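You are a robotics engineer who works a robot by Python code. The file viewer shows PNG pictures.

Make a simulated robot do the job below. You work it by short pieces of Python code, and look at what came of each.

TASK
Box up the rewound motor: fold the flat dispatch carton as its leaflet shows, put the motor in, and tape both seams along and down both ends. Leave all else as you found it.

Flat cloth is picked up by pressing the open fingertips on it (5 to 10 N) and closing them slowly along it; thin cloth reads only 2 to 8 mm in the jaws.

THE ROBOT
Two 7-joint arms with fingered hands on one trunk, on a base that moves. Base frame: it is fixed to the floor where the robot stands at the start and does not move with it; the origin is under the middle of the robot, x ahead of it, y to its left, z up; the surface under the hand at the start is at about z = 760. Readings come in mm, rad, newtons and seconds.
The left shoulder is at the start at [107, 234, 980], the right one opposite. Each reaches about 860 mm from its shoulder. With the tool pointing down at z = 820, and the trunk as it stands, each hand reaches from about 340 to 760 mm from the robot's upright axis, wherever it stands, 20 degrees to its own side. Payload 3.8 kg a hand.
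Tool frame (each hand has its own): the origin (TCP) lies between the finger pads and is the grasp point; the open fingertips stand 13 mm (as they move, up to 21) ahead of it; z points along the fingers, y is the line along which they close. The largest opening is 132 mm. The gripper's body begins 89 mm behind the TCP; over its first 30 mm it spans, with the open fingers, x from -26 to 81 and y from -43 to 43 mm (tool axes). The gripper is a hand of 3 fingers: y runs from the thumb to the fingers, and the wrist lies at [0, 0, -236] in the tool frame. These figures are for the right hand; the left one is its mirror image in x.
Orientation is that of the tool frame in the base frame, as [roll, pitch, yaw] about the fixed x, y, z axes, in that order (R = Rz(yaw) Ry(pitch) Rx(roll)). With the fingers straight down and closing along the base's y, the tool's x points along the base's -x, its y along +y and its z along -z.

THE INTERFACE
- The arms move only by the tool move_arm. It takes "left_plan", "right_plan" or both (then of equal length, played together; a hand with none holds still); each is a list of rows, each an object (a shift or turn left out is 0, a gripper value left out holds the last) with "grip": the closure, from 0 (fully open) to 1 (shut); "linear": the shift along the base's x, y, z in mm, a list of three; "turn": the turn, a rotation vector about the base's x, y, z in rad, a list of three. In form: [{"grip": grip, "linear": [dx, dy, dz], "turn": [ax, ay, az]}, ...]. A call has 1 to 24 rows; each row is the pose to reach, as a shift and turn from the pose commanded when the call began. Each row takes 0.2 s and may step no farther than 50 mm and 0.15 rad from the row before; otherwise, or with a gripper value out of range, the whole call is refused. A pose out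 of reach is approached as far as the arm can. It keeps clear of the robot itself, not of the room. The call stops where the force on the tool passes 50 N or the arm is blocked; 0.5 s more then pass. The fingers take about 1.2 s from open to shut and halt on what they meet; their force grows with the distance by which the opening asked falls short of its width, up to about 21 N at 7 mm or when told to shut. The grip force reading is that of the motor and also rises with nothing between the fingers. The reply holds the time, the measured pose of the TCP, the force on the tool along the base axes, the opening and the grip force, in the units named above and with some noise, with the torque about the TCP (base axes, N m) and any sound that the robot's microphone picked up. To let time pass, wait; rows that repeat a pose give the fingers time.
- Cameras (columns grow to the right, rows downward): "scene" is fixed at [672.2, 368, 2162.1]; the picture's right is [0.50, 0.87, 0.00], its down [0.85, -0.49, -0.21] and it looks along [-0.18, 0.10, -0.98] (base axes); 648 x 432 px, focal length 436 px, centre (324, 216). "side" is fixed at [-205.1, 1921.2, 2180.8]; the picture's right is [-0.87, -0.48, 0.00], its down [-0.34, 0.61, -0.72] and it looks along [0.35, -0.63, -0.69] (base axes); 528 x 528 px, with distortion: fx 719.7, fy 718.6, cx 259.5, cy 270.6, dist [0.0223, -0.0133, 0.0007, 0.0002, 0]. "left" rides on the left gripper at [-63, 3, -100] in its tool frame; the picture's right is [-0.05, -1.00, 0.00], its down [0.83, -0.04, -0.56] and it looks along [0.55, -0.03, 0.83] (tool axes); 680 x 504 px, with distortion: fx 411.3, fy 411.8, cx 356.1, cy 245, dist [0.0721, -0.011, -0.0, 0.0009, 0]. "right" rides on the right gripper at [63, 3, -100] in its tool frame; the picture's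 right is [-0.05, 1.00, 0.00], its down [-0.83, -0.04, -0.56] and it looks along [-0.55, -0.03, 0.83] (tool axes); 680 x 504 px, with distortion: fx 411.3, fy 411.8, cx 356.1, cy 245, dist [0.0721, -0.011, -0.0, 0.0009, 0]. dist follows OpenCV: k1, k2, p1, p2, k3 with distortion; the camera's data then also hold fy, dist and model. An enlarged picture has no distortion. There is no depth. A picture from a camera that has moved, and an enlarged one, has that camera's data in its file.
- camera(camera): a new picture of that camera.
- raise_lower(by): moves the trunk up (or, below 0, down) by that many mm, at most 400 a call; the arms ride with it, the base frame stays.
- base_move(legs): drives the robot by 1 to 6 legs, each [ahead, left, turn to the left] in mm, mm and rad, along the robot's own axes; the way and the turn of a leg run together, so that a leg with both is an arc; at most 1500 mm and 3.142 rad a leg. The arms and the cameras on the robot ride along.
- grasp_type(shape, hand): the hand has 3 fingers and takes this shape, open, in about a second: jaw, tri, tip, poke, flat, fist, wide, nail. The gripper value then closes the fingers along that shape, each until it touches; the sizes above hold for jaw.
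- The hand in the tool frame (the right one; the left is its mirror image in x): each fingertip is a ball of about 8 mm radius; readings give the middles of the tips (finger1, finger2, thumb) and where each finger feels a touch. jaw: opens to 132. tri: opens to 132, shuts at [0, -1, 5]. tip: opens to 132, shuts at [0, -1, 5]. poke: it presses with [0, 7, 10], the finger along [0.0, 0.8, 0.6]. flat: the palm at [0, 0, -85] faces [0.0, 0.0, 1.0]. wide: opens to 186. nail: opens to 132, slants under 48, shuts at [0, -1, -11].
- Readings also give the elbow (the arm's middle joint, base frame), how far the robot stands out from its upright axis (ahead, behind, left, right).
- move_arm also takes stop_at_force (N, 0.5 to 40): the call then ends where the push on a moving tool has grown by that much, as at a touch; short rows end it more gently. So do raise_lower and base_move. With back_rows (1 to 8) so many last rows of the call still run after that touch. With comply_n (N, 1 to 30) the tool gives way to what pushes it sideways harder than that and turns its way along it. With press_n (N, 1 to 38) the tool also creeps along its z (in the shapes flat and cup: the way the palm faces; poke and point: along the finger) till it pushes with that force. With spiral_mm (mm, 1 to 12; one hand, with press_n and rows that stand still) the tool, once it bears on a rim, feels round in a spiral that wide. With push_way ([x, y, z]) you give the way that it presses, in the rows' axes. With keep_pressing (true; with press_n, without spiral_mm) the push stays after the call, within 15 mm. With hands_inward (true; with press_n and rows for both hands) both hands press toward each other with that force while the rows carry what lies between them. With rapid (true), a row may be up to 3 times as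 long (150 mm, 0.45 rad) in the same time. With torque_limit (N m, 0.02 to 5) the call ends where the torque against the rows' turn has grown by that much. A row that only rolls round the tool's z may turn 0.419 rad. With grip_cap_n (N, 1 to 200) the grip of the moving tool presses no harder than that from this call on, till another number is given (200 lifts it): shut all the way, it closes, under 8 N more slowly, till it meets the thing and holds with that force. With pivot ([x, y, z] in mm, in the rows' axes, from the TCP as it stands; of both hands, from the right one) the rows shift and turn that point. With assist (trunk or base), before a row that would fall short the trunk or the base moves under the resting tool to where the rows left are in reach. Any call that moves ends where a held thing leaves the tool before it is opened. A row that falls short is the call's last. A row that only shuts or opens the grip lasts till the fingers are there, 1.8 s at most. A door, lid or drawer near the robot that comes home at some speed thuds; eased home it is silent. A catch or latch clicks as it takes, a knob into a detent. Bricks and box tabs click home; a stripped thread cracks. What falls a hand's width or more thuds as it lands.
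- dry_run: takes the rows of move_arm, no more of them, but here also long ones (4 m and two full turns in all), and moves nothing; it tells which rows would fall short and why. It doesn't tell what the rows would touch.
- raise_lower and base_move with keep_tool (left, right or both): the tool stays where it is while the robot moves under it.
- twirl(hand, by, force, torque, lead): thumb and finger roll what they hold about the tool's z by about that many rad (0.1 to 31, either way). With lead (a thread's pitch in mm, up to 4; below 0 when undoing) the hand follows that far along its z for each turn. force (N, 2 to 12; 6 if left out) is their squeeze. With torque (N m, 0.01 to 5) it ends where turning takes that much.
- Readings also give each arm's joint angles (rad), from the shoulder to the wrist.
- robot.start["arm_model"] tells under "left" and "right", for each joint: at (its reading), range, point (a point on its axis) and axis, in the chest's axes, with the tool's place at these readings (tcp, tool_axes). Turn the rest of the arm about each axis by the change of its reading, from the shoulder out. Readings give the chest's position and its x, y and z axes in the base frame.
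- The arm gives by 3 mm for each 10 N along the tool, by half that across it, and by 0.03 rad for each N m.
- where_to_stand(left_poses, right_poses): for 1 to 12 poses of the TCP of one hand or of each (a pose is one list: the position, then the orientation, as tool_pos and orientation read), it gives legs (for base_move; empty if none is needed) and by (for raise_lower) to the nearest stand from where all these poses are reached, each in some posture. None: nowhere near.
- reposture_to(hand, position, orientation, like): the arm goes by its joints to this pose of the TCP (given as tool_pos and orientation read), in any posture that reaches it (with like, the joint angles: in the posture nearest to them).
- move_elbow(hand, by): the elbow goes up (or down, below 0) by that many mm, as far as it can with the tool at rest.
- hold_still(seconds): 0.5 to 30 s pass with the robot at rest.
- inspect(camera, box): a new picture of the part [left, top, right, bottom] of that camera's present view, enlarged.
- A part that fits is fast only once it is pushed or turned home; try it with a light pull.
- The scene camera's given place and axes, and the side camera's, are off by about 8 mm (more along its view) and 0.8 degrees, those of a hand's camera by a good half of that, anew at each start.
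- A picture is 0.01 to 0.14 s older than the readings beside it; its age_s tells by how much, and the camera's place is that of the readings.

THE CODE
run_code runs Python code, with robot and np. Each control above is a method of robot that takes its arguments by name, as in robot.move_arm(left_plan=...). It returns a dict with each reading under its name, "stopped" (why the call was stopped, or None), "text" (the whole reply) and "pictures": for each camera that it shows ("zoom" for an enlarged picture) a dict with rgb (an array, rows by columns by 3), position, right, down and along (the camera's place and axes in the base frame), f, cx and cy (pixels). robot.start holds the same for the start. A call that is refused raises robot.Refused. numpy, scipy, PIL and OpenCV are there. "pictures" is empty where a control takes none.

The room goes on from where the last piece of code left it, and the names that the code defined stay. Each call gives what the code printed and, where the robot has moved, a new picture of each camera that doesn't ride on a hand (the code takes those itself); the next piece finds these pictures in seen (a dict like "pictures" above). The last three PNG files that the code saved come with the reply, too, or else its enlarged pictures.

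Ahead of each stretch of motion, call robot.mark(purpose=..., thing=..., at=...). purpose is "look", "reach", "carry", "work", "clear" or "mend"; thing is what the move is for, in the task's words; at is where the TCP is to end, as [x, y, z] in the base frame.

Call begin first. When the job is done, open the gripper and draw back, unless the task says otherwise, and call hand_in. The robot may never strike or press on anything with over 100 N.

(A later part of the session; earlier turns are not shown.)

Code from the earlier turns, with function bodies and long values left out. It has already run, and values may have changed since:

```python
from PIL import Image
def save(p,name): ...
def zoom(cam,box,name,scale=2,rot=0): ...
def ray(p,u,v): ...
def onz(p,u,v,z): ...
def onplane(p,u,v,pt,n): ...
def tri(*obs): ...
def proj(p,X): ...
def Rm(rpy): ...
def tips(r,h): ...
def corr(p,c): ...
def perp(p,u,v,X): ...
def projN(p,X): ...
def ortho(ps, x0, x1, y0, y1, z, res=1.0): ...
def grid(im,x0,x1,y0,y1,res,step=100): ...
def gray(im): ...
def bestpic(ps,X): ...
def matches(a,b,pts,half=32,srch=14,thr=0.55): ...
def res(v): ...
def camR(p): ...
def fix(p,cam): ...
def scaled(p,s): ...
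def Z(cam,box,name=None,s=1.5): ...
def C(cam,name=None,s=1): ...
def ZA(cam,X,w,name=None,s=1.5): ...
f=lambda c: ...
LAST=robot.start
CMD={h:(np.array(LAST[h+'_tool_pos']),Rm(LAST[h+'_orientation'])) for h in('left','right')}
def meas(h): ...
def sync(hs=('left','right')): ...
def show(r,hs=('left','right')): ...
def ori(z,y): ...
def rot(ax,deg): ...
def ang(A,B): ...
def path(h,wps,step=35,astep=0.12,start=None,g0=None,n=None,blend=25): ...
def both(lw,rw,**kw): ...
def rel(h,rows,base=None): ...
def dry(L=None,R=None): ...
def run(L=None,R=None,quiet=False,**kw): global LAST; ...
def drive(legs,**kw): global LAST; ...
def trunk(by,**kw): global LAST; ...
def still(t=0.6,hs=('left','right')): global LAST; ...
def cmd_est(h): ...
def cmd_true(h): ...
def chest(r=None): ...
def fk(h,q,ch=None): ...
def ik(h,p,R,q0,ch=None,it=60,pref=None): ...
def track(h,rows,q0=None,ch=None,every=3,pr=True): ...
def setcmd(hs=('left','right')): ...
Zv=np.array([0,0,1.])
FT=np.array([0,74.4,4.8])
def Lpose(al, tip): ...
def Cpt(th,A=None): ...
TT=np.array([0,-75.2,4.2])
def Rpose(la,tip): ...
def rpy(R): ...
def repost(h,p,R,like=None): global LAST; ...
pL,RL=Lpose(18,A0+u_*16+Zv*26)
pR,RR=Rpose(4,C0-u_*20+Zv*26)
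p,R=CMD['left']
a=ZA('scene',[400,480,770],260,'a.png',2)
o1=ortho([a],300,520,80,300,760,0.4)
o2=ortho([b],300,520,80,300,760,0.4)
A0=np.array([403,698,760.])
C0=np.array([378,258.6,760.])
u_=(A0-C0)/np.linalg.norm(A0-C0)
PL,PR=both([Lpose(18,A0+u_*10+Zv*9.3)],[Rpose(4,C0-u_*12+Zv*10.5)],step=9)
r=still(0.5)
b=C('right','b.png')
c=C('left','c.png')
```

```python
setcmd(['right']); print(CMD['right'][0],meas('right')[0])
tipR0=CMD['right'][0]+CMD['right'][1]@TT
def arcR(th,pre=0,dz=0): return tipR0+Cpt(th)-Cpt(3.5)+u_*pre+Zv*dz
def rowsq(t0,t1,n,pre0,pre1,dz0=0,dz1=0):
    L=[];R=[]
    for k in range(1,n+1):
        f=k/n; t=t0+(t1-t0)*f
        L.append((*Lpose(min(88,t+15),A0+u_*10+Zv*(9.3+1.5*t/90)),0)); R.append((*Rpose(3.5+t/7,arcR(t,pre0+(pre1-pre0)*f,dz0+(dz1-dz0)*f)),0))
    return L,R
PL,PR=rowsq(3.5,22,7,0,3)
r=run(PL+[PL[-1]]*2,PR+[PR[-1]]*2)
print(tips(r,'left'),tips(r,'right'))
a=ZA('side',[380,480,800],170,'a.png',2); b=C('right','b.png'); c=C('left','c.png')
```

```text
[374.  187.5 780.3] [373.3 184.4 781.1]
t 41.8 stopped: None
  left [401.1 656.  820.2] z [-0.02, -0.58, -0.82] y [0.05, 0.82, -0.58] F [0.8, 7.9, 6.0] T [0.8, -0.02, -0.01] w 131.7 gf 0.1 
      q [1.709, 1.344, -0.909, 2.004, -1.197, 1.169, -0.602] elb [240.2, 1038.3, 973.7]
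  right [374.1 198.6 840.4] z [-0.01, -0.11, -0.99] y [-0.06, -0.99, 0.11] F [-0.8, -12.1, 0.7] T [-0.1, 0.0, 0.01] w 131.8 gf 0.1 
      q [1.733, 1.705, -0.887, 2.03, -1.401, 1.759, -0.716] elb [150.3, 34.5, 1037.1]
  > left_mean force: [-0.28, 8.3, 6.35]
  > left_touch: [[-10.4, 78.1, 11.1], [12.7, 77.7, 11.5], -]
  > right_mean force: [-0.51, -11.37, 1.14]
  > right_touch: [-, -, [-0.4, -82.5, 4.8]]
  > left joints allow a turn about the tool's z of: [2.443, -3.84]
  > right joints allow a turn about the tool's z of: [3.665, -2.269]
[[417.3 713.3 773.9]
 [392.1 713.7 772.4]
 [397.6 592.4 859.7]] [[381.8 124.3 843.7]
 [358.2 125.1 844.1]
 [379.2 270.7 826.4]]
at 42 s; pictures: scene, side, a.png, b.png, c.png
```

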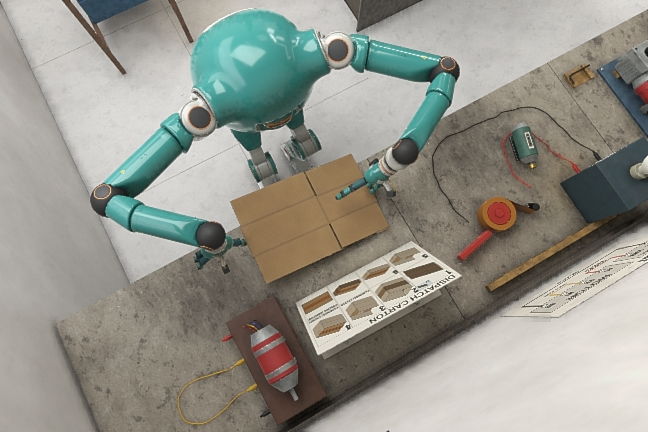

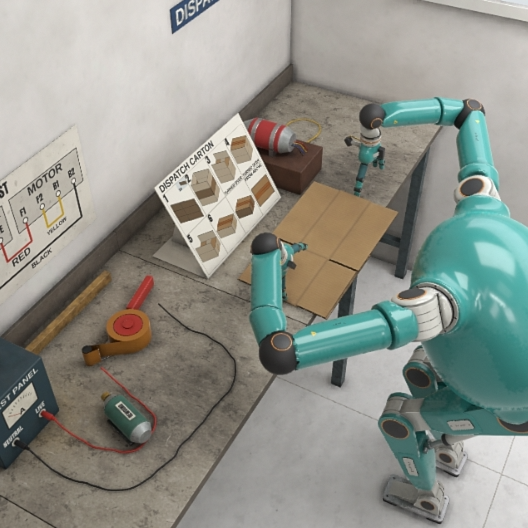

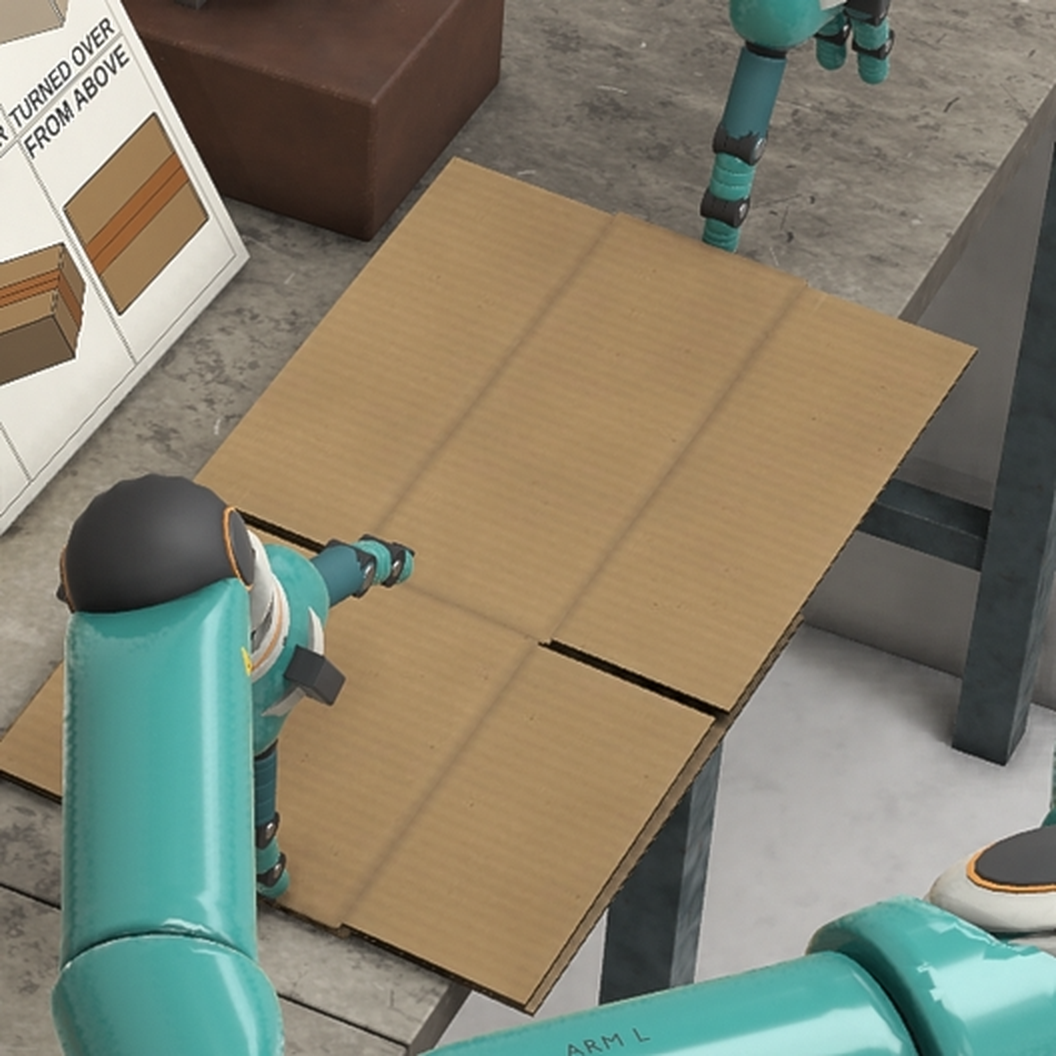

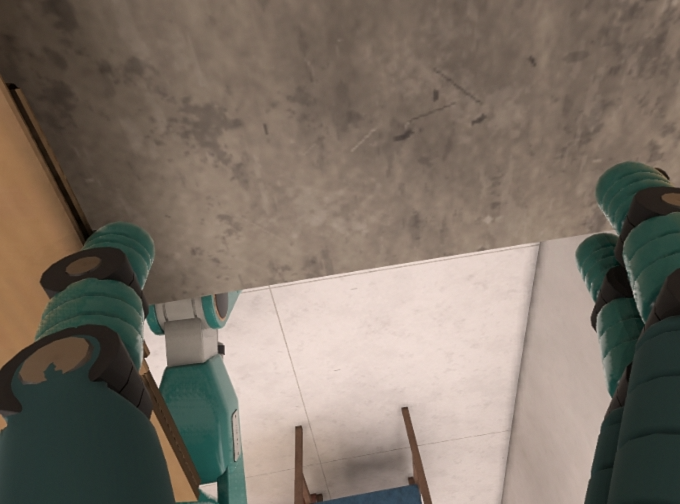

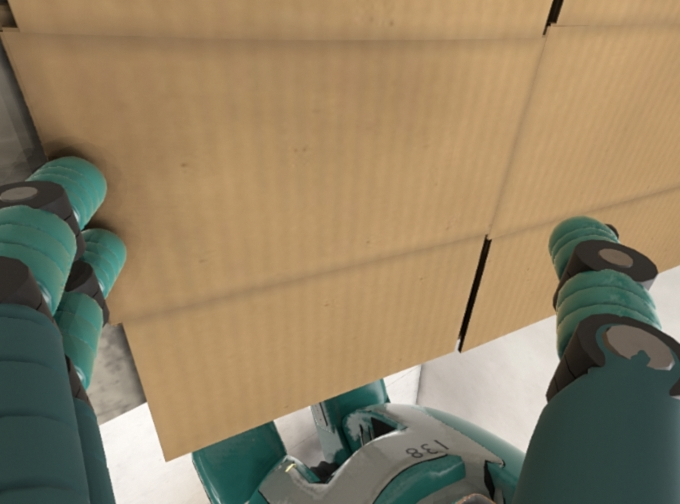

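```python
s1=ZA('scene',[400,490,800],216,'a.png',2)
s2=ZA('side',[290,500,790],88,'b.png',2)
s3=Z('right',[0,60,260,504],'c.png',1.5)
```

```text
at 42 s; pictures: a.png, b.png, c.png
```

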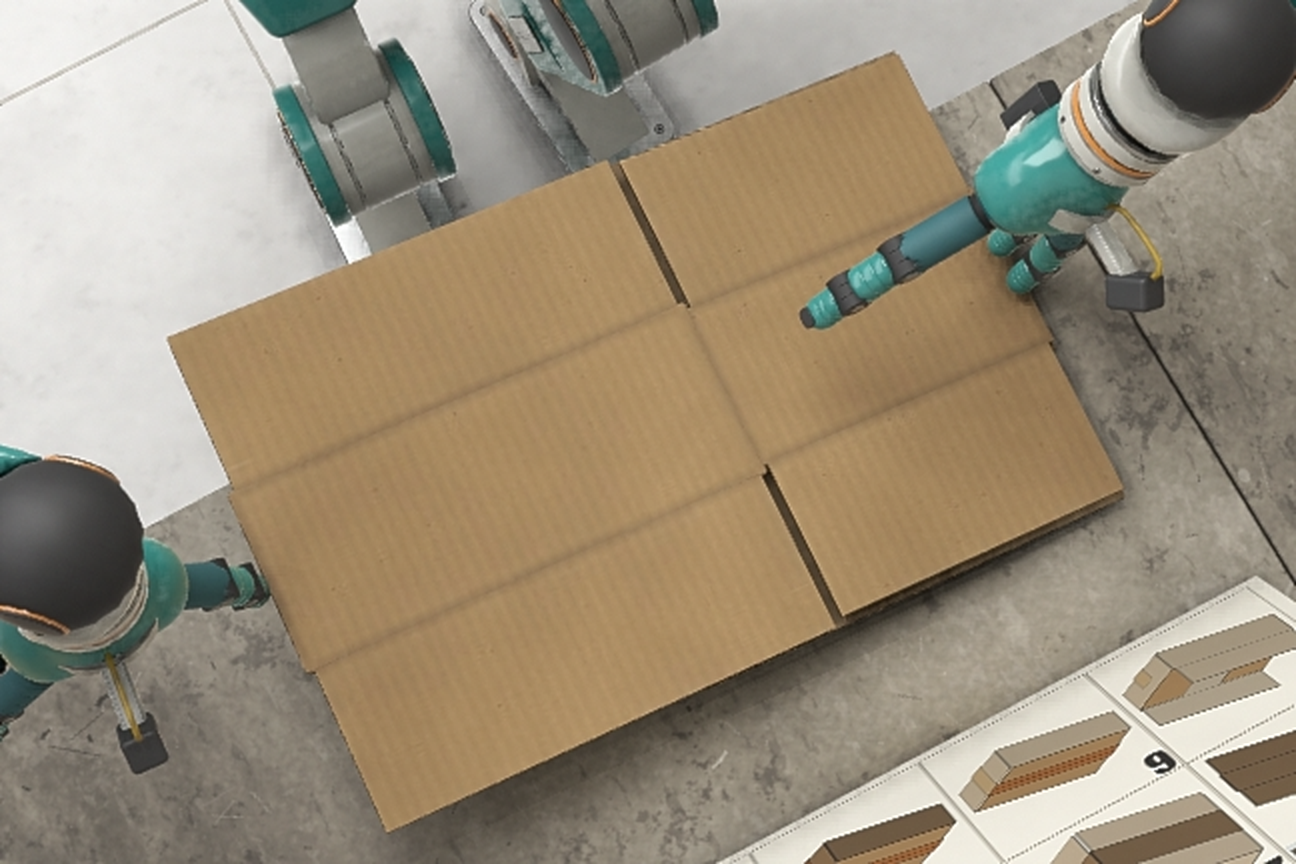

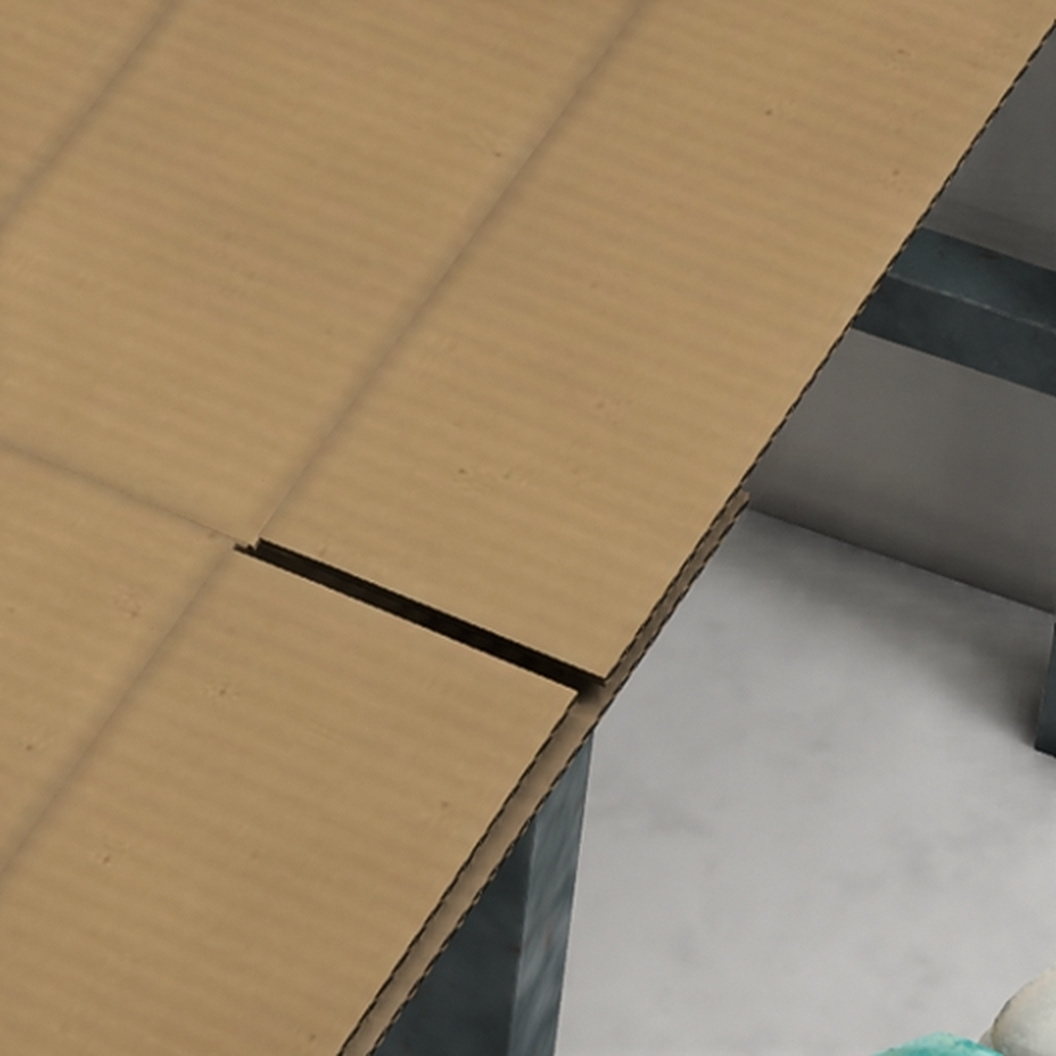

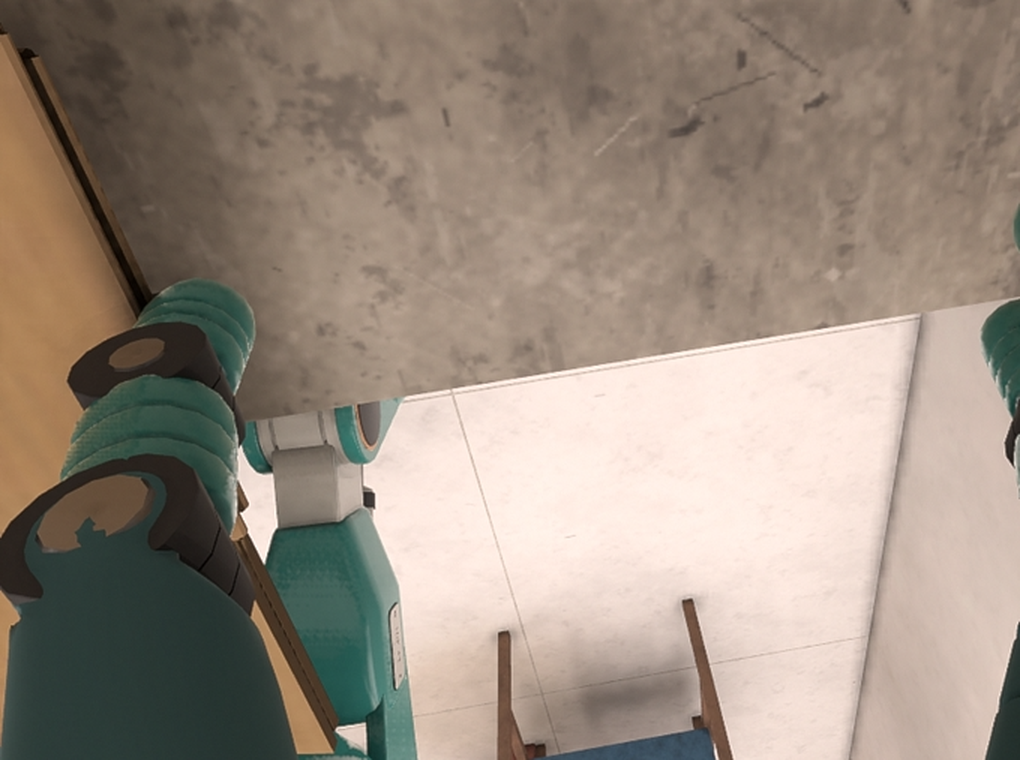

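```python
pr_,Rr_=CMD['right']
PL=[(*Lpose(37-22*min(1,k/4),A0+u_*(10-2*k/7)+Zv*(9.5-5*k/7)),0) for k in range(1,8)]
PR=[(pr_+u_*7*max(0,k-2)/5,Rr_,0) for k in range(1,8)]
r=run(PL+[PL[-1]]*2,PR+[PR[-1]]*2)
print(tips(r,'left'),tips(r,'right'))
s2=ZA('side',[330,560,790],130,'b.png',2); c=C('left','c.png')
```

```text
t 44.1 stopped: None
  left [400.  640.3 794.4] z [-0.0, -0.21, -0.98] y [0.06, 0.98, -0.21] F [0.6, 9.6, 13.7] T [1.34, -0.03, -0.03] w 132.0 gf 0.0 
      q [1.941, 1.112, -1.096, 1.976, -1.445, 1.473, -0.311] elb [299.7, 968.9, 990.4]
  right [375.2 204.8 840.1] z [-0.01, -0.12, -0.99] y [-0.06, -0.99, 0.12] F [-0.1, -14.9, 1.6] T [-0.11, -0.02, -0.04] w 130.5 gf 0.1 
      q [1.742, 1.686, -0.885, 2.032, -1.403, 1.773, -0.696] elb [157.6, 35.9, 1037.0]
  > left_mean force: [0.9, 9.83, 14.17]
  > left_touch: [[-9.9, 78.7, 10.2], [12.5, 79.2, 10.8], -]
  > right_mean force: [-0.59, -14.09, 0.9]
  > right_touch: [-, -, [-0.1, -82.1, 4.4]]
  > left joints allow a turn about the tool's z of: [2.618, -3.316]
  > right joints allow a turn about the tool's z of: [3.665, -2.269]
[[416.3 712.4 773.5]
 [392.3 714.6 773.7]
 [396.1 566.4 806. ]] [[382.9 130.5 843.7]
 [359.3 131.3 844.1]
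 [379.8 276.4 827.8]]
at 44 s; pictures: scene, side, b.png, c.png
```

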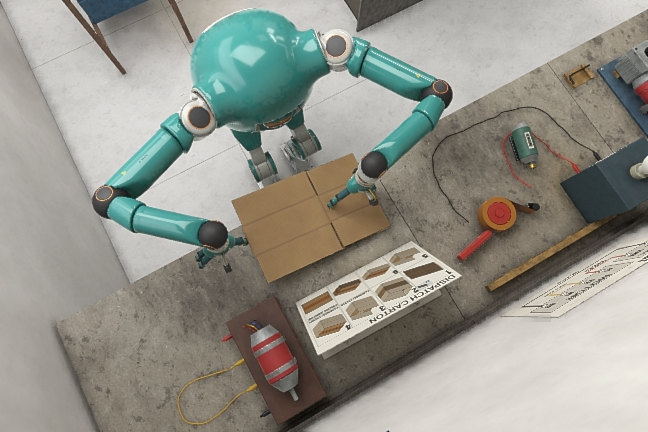

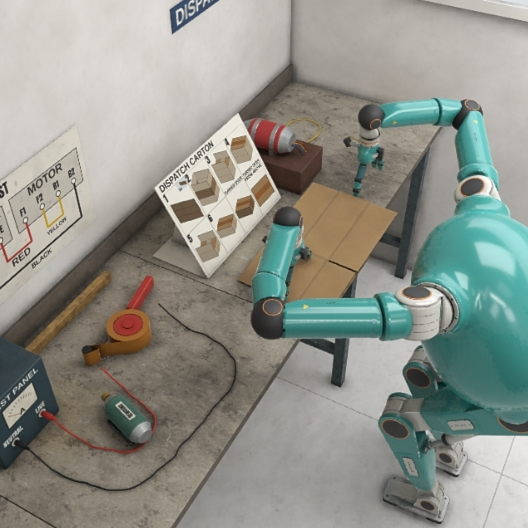

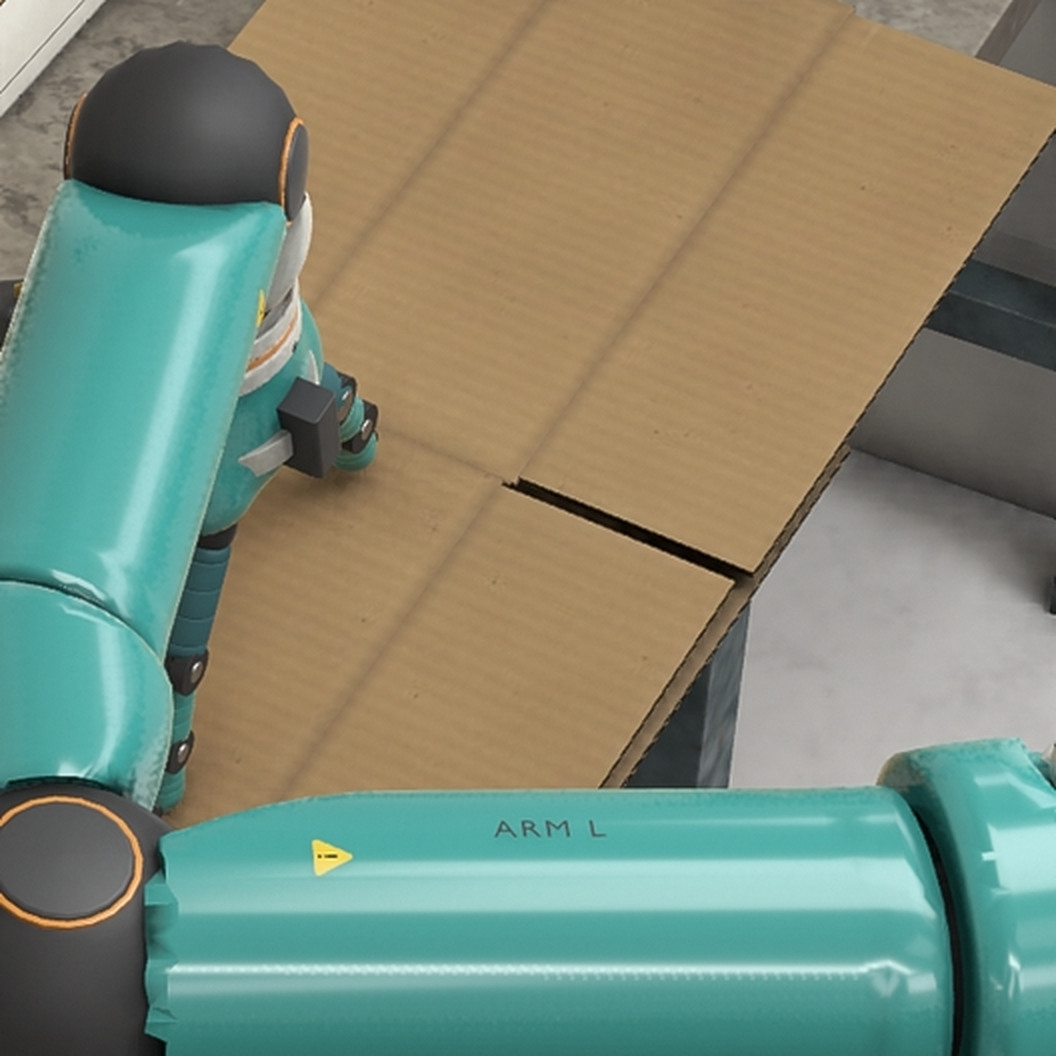

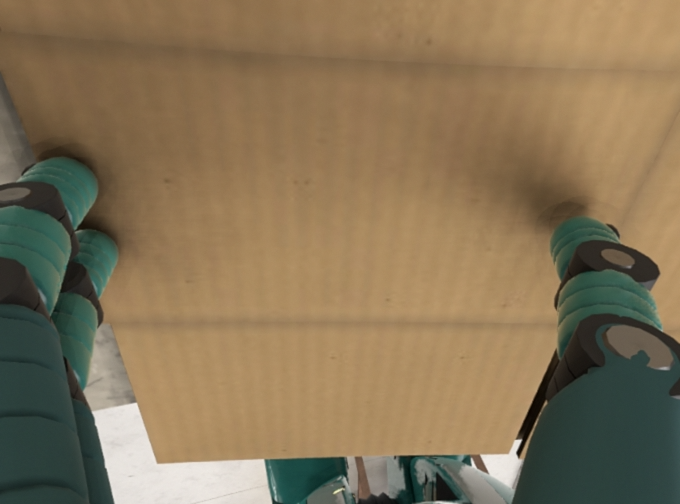

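```python
robot.mark(purpose='mend',thing='seat the fingertips on the left fold of the carton',at=[402,675,815])
tR=np.array([379.6,273.5,771.0])
PR=path('right',[Rpose(4,tR)],step=14)
PL=path('left',[Lpose(22,[404,711,772])],n=len(PR))
run(PL,PR,quiet=True)
PL=path('left',[Lpose(26,[404,714,781]),Lpose(34,[405,735,780]),Lpose(36,[405,736,770]),Lpose(36,[405,736,764.5])],step=9)
r=run(L=PL+[PL[-1]]); print(tips(r,'left'))
c=C('left','c.png'); print(onz(c,100,200,766))
s1=ZA('scene',[400,490,800],216,'a.png',2)
```

```text
t 47.8 stopped: None
  left [402.  680.4 815.4] z [-0.03, -0.58, -0.82] y [0.04, 0.81, -0.58] F [0.6, 0.4, 8.3] T [0.55, -0.01, -0.04] w 131.9 gf 0.0 
      q [1.662, 1.4, -0.897, 1.993, -1.154, 1.166, -0.686] elb [223.1, 1053.2, 978.3]
  > left_touch: [[-10.8, 80.8, 11.4], [12.0, 79.9, 11.5], -]
  > left joints allow a turn about the tool's z of: [2.443, -3.84]
[[416.1 737.9 769.1]
 [393.  736.8 768. ]
 [399.  616.9 855. ]]
[410.2 730.5 766. ]
at 48 s; pictures: scene, side, c.png, a.png
```

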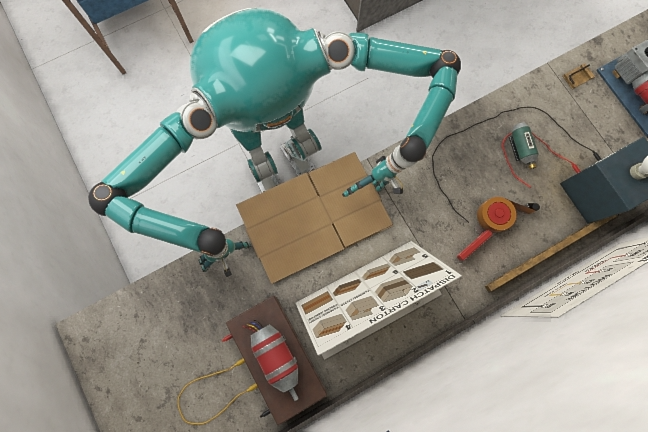

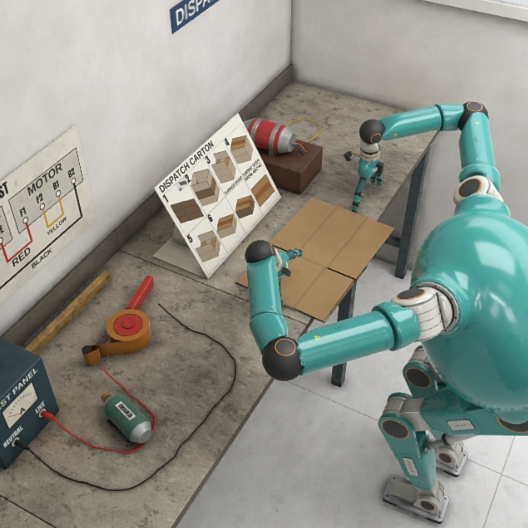

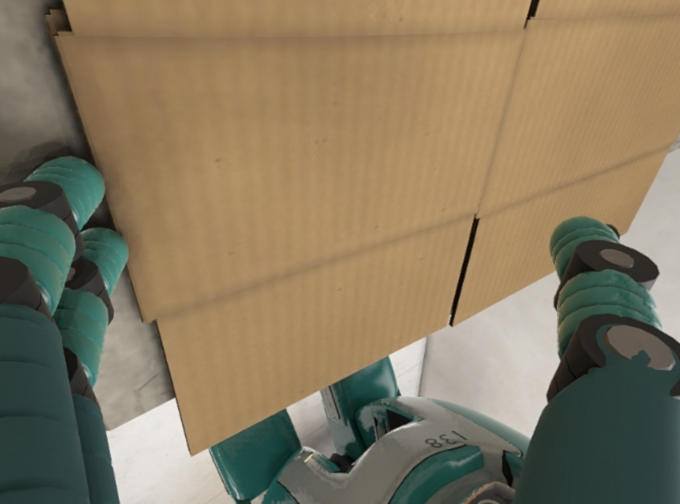

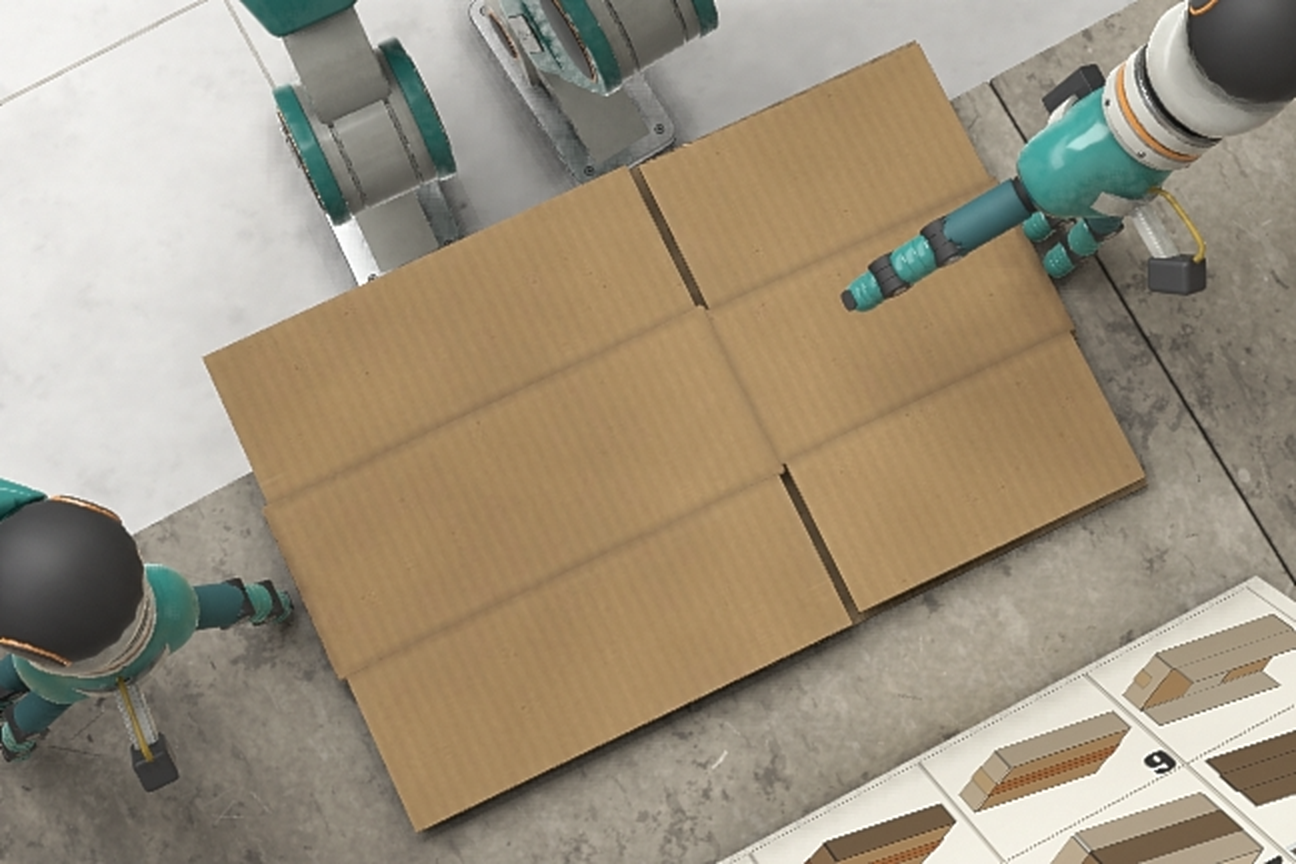

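```python
print('D',tri((s1,703,306),(c,477,215)),tri((s1,783,467),(c,527,25)),'C',tri((s1,265,507),(c,668,150)))
robot.mark(purpose='work',thing='open the flat carton into a sleeve',at=[383,390,969])
r=run(R=path('right',[Rpose(4,tR+u_*22)],step=3.5),stop_at_force=6)
print(tips(r,'left'),tips(r,'right'),r['left_force'],r['left_touch'])
```

```text
D (array([345.6, 552.2, 774.2]), [1.0, 1.0]) (array([444.4, 546.8, 774.8]), [0.1, 0.1]) C (array([325.3, 293.3, 772. ]), [2.9, 2.9])
t 49.8 stopped: stopped in row 7 (right hand): the force on the tool changed by as much as was asked; the commanded pose now lies on the row's line, as far along as the tool got
  right [376.5 213.6 781.2] z [-0.0, -0.07, -1.0] y [-0.06, -1.0, 0.07] F [0.2, -3.0, -0.4] T [-0.05, 0.01, 0.0] w 132.2 gf 0.1 
      q [1.602, 1.684, -0.922, 2.068, -1.47, 1.587, -0.693] elb [150.3, 31.7, 1024.0]
  > left_touch: [[-11.1, 73.1, 9.8], [12.0, 74.9, 10.7], -]
  > right_touch: [-, -, [0.2, -84.0, 4.8]]
  > right joints allow a turn about the tool's z of: [3.665, -2.269]
  > stopped in row 7 (right hand): the force on the tool changed by as much as was asked; the commanded pose now lies on the row's line, as far along as the tool got
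[[417.2 742.7 769.6]
 [392.8 743.6 768.8]
 [399.1 618.9 855.8]] [[384.1 139.2 781. ]
 [360.6 140.  781.3]
 [380.9 289.6 772.2]] [0.3, 2.4, 2.6] [[-11.1, 73.1, 9.8], [12.0, 74.9, 10.7], None]
at 50 s; pictures: scene, side
```

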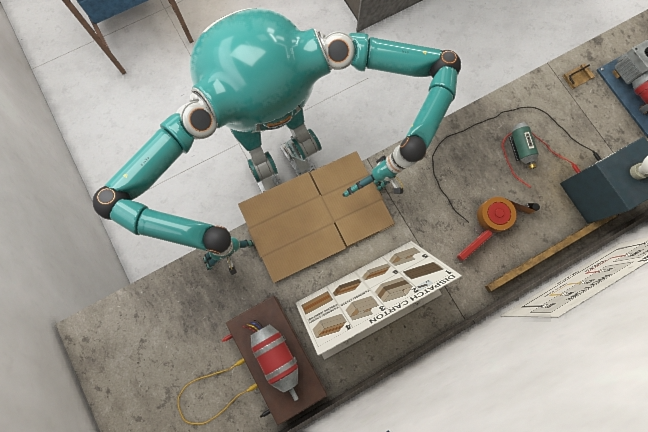

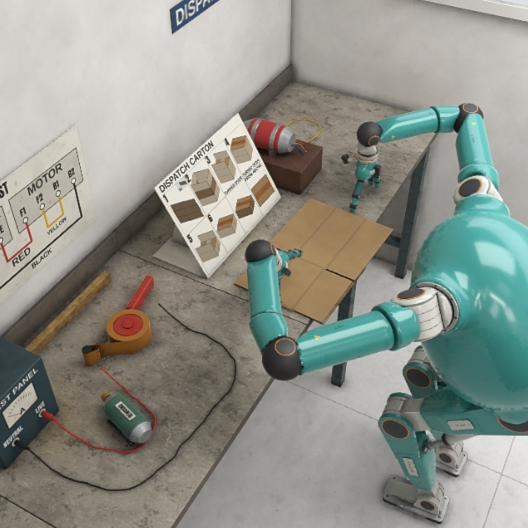

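```python
setcmd(); tL=CMD['left'][0]+CMD['left'][1]@FT; tR=CMD['right'][0]+CMD['right'][1]@TT; print(tL,tR)
PL=[(*Lpose(36-4*k/8,[tL[0],tL[1]-1-5*k/8,763.5]),0) for k in range(1,9)]
PR=[(*Rpose(4+3*k/8,tR+u_*20*k/8+Zv*32*max(0,min(1,(k-1)/5))),0) for k in range(1,9)]
r=run(PL+[PL[-1]]*2,PR+[PR[-1]]*2)
print(tips(r,'left'),tips(r,'right'))
s2=ZA('side',[330,560,790],130,'b.png',2); c=C('left','c.png')
```

```text
[406.1 737.8 768.9] [380.5 288.3 771.1]
t 52.3 stopped: None
  left [404.2 678.6 809.9] z [-0.03, -0.49, -0.87] y [0.05, 0.87, -0.49] F [1.1, 16.7, 8.1] T [1.17, -0.07, -0.01] w 132.0 gf 0.0 
      q [1.726, 1.354, -0.937, 1.991, -1.236, 1.246, -0.602] elb [240.0, 1041.5, 978.8]
  right [376.1 226.1 817.7] z [-0.01, -0.13, -0.99] y [-0.06, -0.99, 0.13] F [-1.2, -22.3, 1.4] T [-0.23, 0.04, -0.01] w 131.2 gf 0.0 
      q [1.703, 1.613, -0.888, 2.066, -1.457, 1.761, -0.609] elb [172.5, 42.6, 1021.2]
  > left_mean force: [0.7, 14.88, 7.71]
  > left_touch: [[-11.8, 75.2, 6.9], [12.3, 74.5, 7.1], -]
  > right_mean force: [-1.19, -19.01, 0.96]
  > right_touch: [-, -, [0.0, -79.2, 5.4]]
  > left joints allow a turn about the tool's z of: [2.443, -3.665]
  > right joints allow a turn about the tool's z of: [3.491, -2.269]
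[[419.5 744.6 768.8]
 [396.3 745.3 768.8]
 [400.9 611.4 842.8]] [[383.4 151.8 822. ]
 [359.8 152.8 822.4]
 [380.1 295.6 801.8]]
at 52 s; pictures: scene, side, b.png, c.png
```

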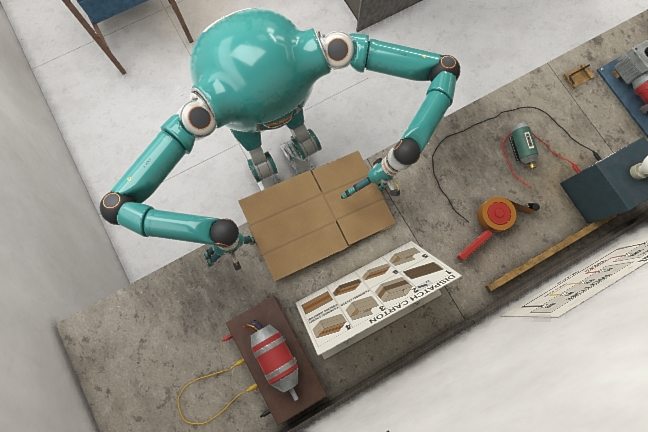

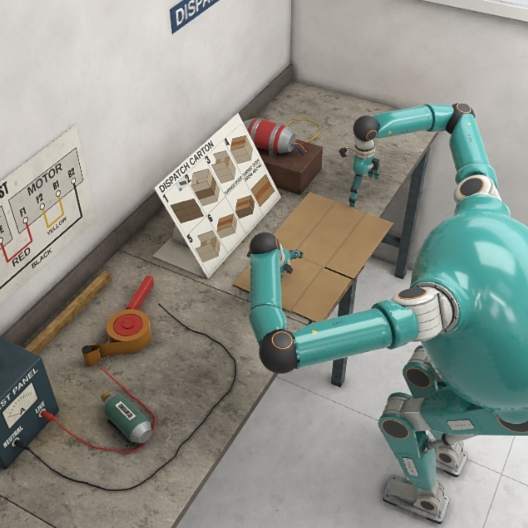

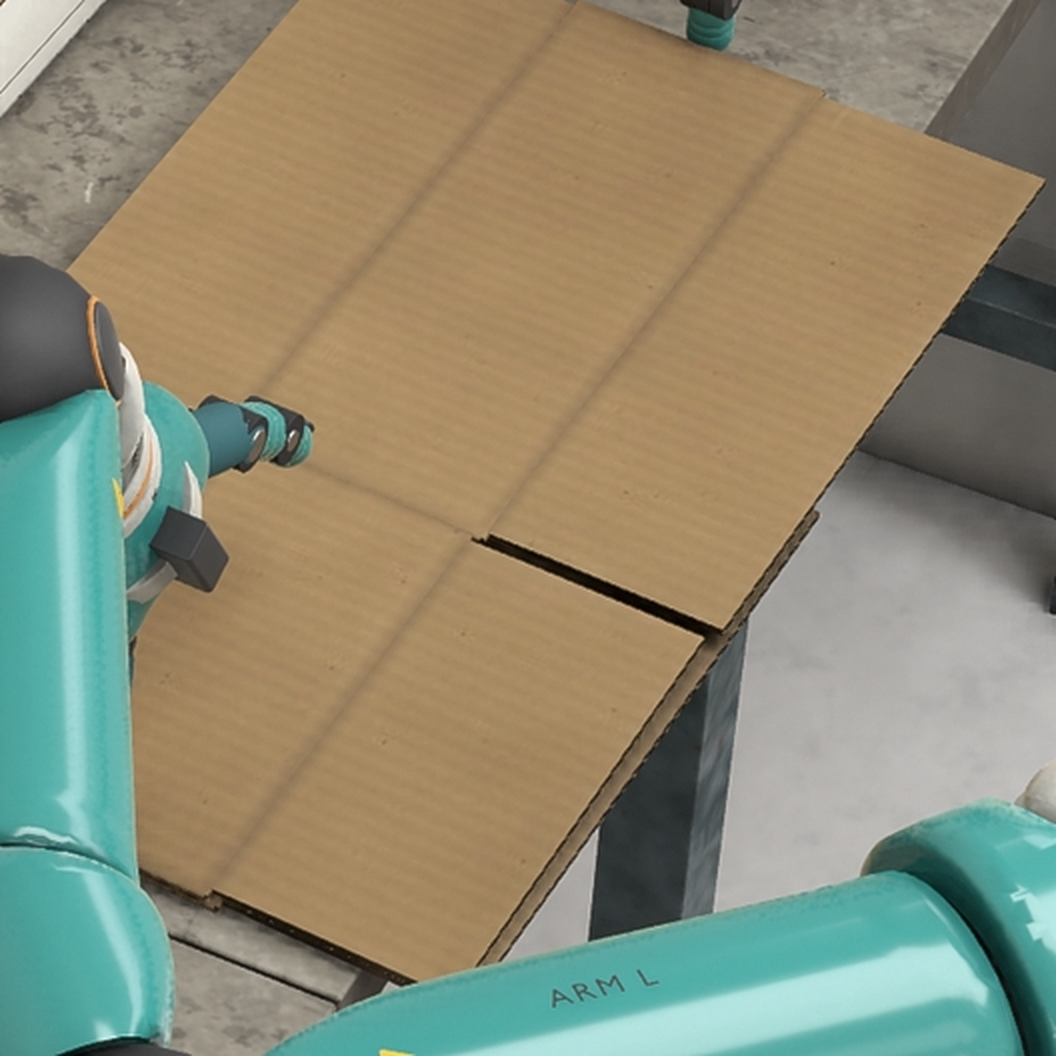

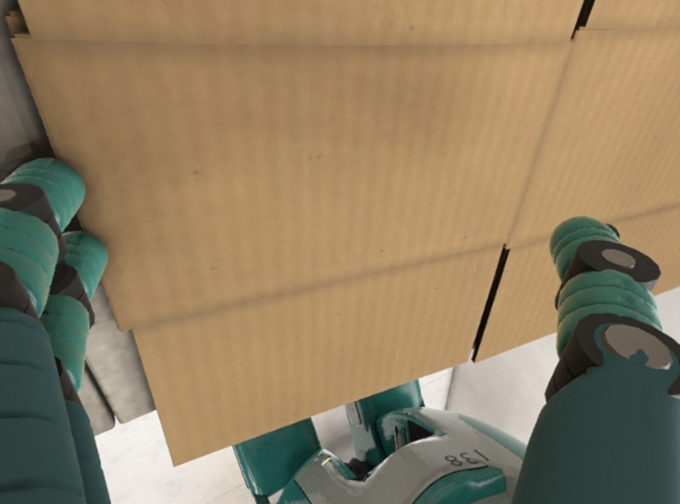

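```python
robot.mark(purpose='clear',thing='flat dispatch carton',at=[378,200,850])
PR=path('right',[Rpose(5,[380.5,293,774]),Rpose(4,[380,280,772]),Rpose(4,[378,268,800]),Rpose(0,[378,275,850])],step=18)
PL=path('left',[Lpose(33,[406,741,767]),Lpose(33,[406,748,772]),Lpose(28,[406,757,800]),Lpose(15,[404,765,850])],n=len(PR))
run(PL,PR,quiet=True)
robot.mark(purpose='reach',thing='near flaps of the flat carton',at=[288,625,768])
r=drive([[-250,-30,0]])
s1=ZA('scene',[400,510,770],216,'a.png',2)
s2=ZA('side',[380,520,770],170,'b.png',2)
```

```text
t 56.2 stopped: None
  left [151.9 666.1 874.2] z [-0.02, -0.26, -0.97] y [0.06, 0.96, -0.26] F [-0.6, 0.4, 0.6] T [-0.01, -0.01, 0.03] w 131.4 gf 0.1 
      q [1.981, 1.279, -0.953, 1.948, -1.244, 1.59, -0.442] elb [16.5, 979.5, 1021.1]
  right [126.4 170.5 854.8] z [0.0, 0.01, -1.0] y [-0.05, -1.0, -0.01] F [-1.0, -0.5, 0.7] T [0.01, -0.01, -0.02] w 131.7 gf 0.1 
      q [1.662, 1.765, -0.799, 1.988, -1.297, 1.691, -0.794] elb [-116.2, -2.1, 1044.7]
  base [-326.7, 530.6, -0.001] chest [-270.1, 531.1, 980.3]
at 56 s; pictures: scene, side, a.png, b.png
```

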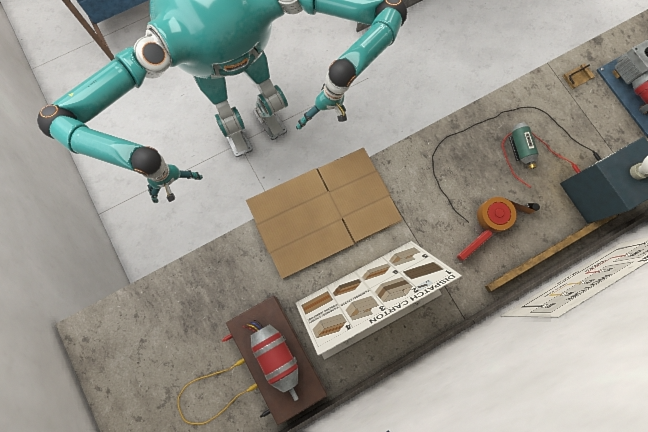

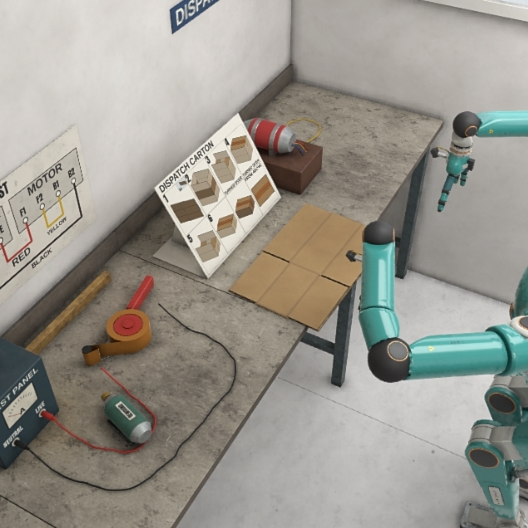

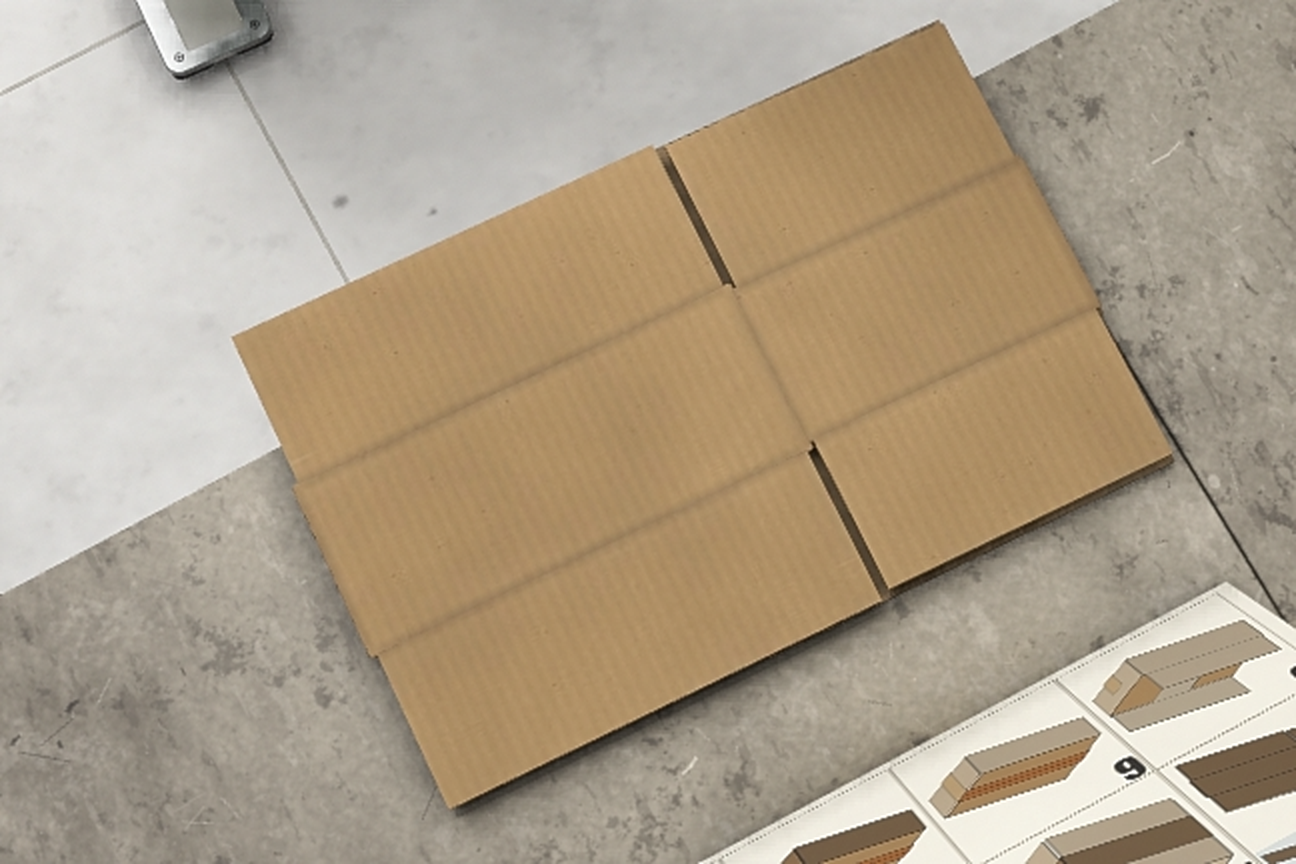

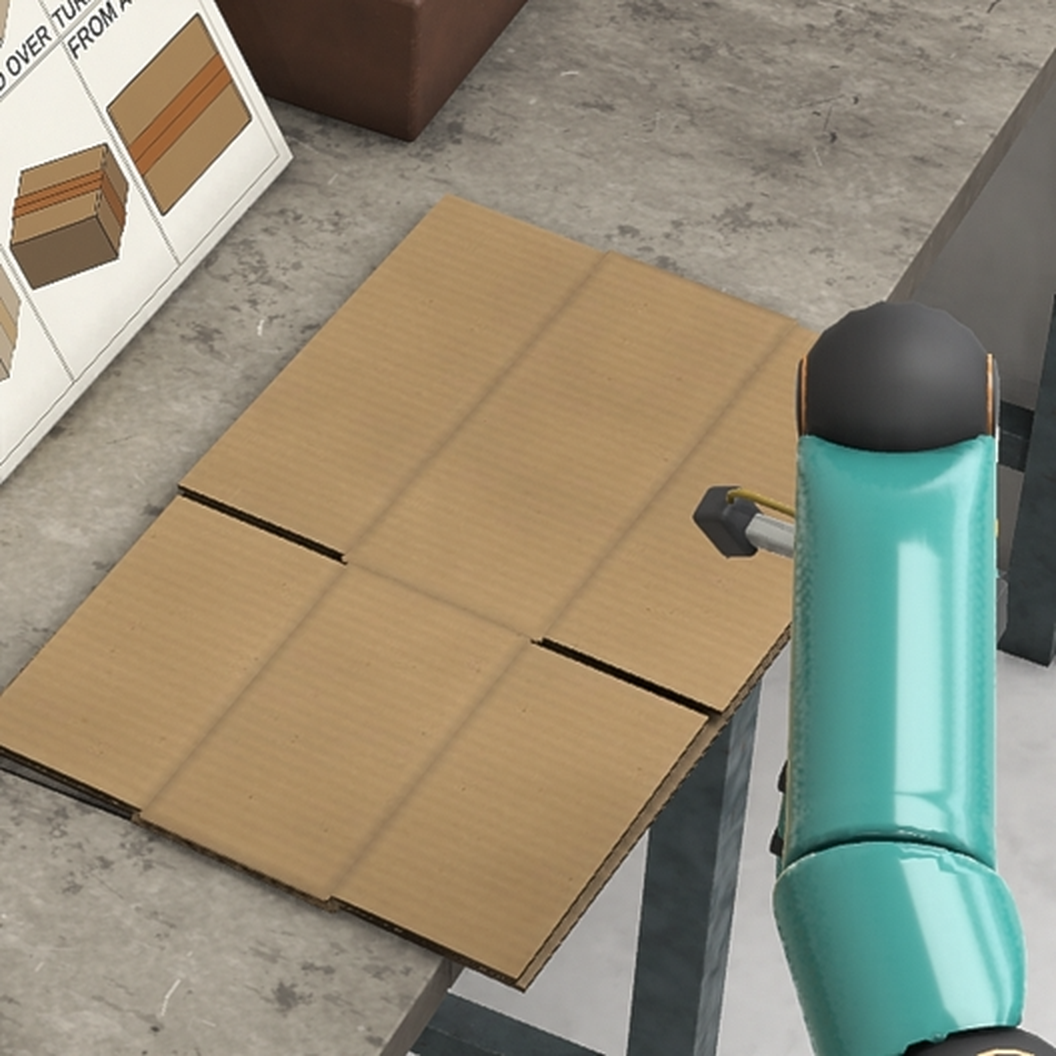

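```python
print('farR',tri((s1,451,808),(s2,446,195)),'farslot',tri((s1,882,600),(s2,179,487)),'slotin far',tri((s1,811,447),(s2,345,560)))
print('slotin near',tri((s1,730,286),(s2,535,641)),'Ltop near',tri((s1,654,146),(s2,721,712)),'Stop near',tri((s1,667,148),(s2,707,715)),'Stop nearL',tri((s1,941,22),(s2,518,978)))
print('A',tri((s1,1100,308),(s2,138,816)),tri((s1,1019,157),(s2,327,899)),'C',tri((s1,373,656),(s2,609,251)),tri((s1,295,485),(s2,796,319)),'nearR',onz(s1,232,338,775))
```

```text
farR (array([523.9, 320.2, 773.4]), [0.0, 0.0]) farslot (array([537.9, 573.5, 772.3]), [0.2, 0.2]) slotin far (array([446.7, 581.5, 773.2]), [0.2, 0.2])
slotin near (array([346.9, 587.5, 773.1]), [0.3, 0.3]) Ltop near (array([255.7, 589.7, 773.5]), [0.3, 0.3]) Stop near (array([260.3, 595.2, 774.3]), [0.5, 0.5]) Stop nearL (array([268.3, 768.4, 767.7]), [0.3, 0.3])
A (array([454.8, 761.5, 765.6]), [0.1, 0.1]) (array([358.9, 766.6, 767.5]), [0.8, 0.8]) C (array([433.3, 321.7, 773.8]), [0.3, 0.3]) (array([331.1, 327.9, 775.6]), [0.1, 0.1]) nearR [241.6 335.2 775. ]
at 56 s; pictures: none, as the robot has not moved
```

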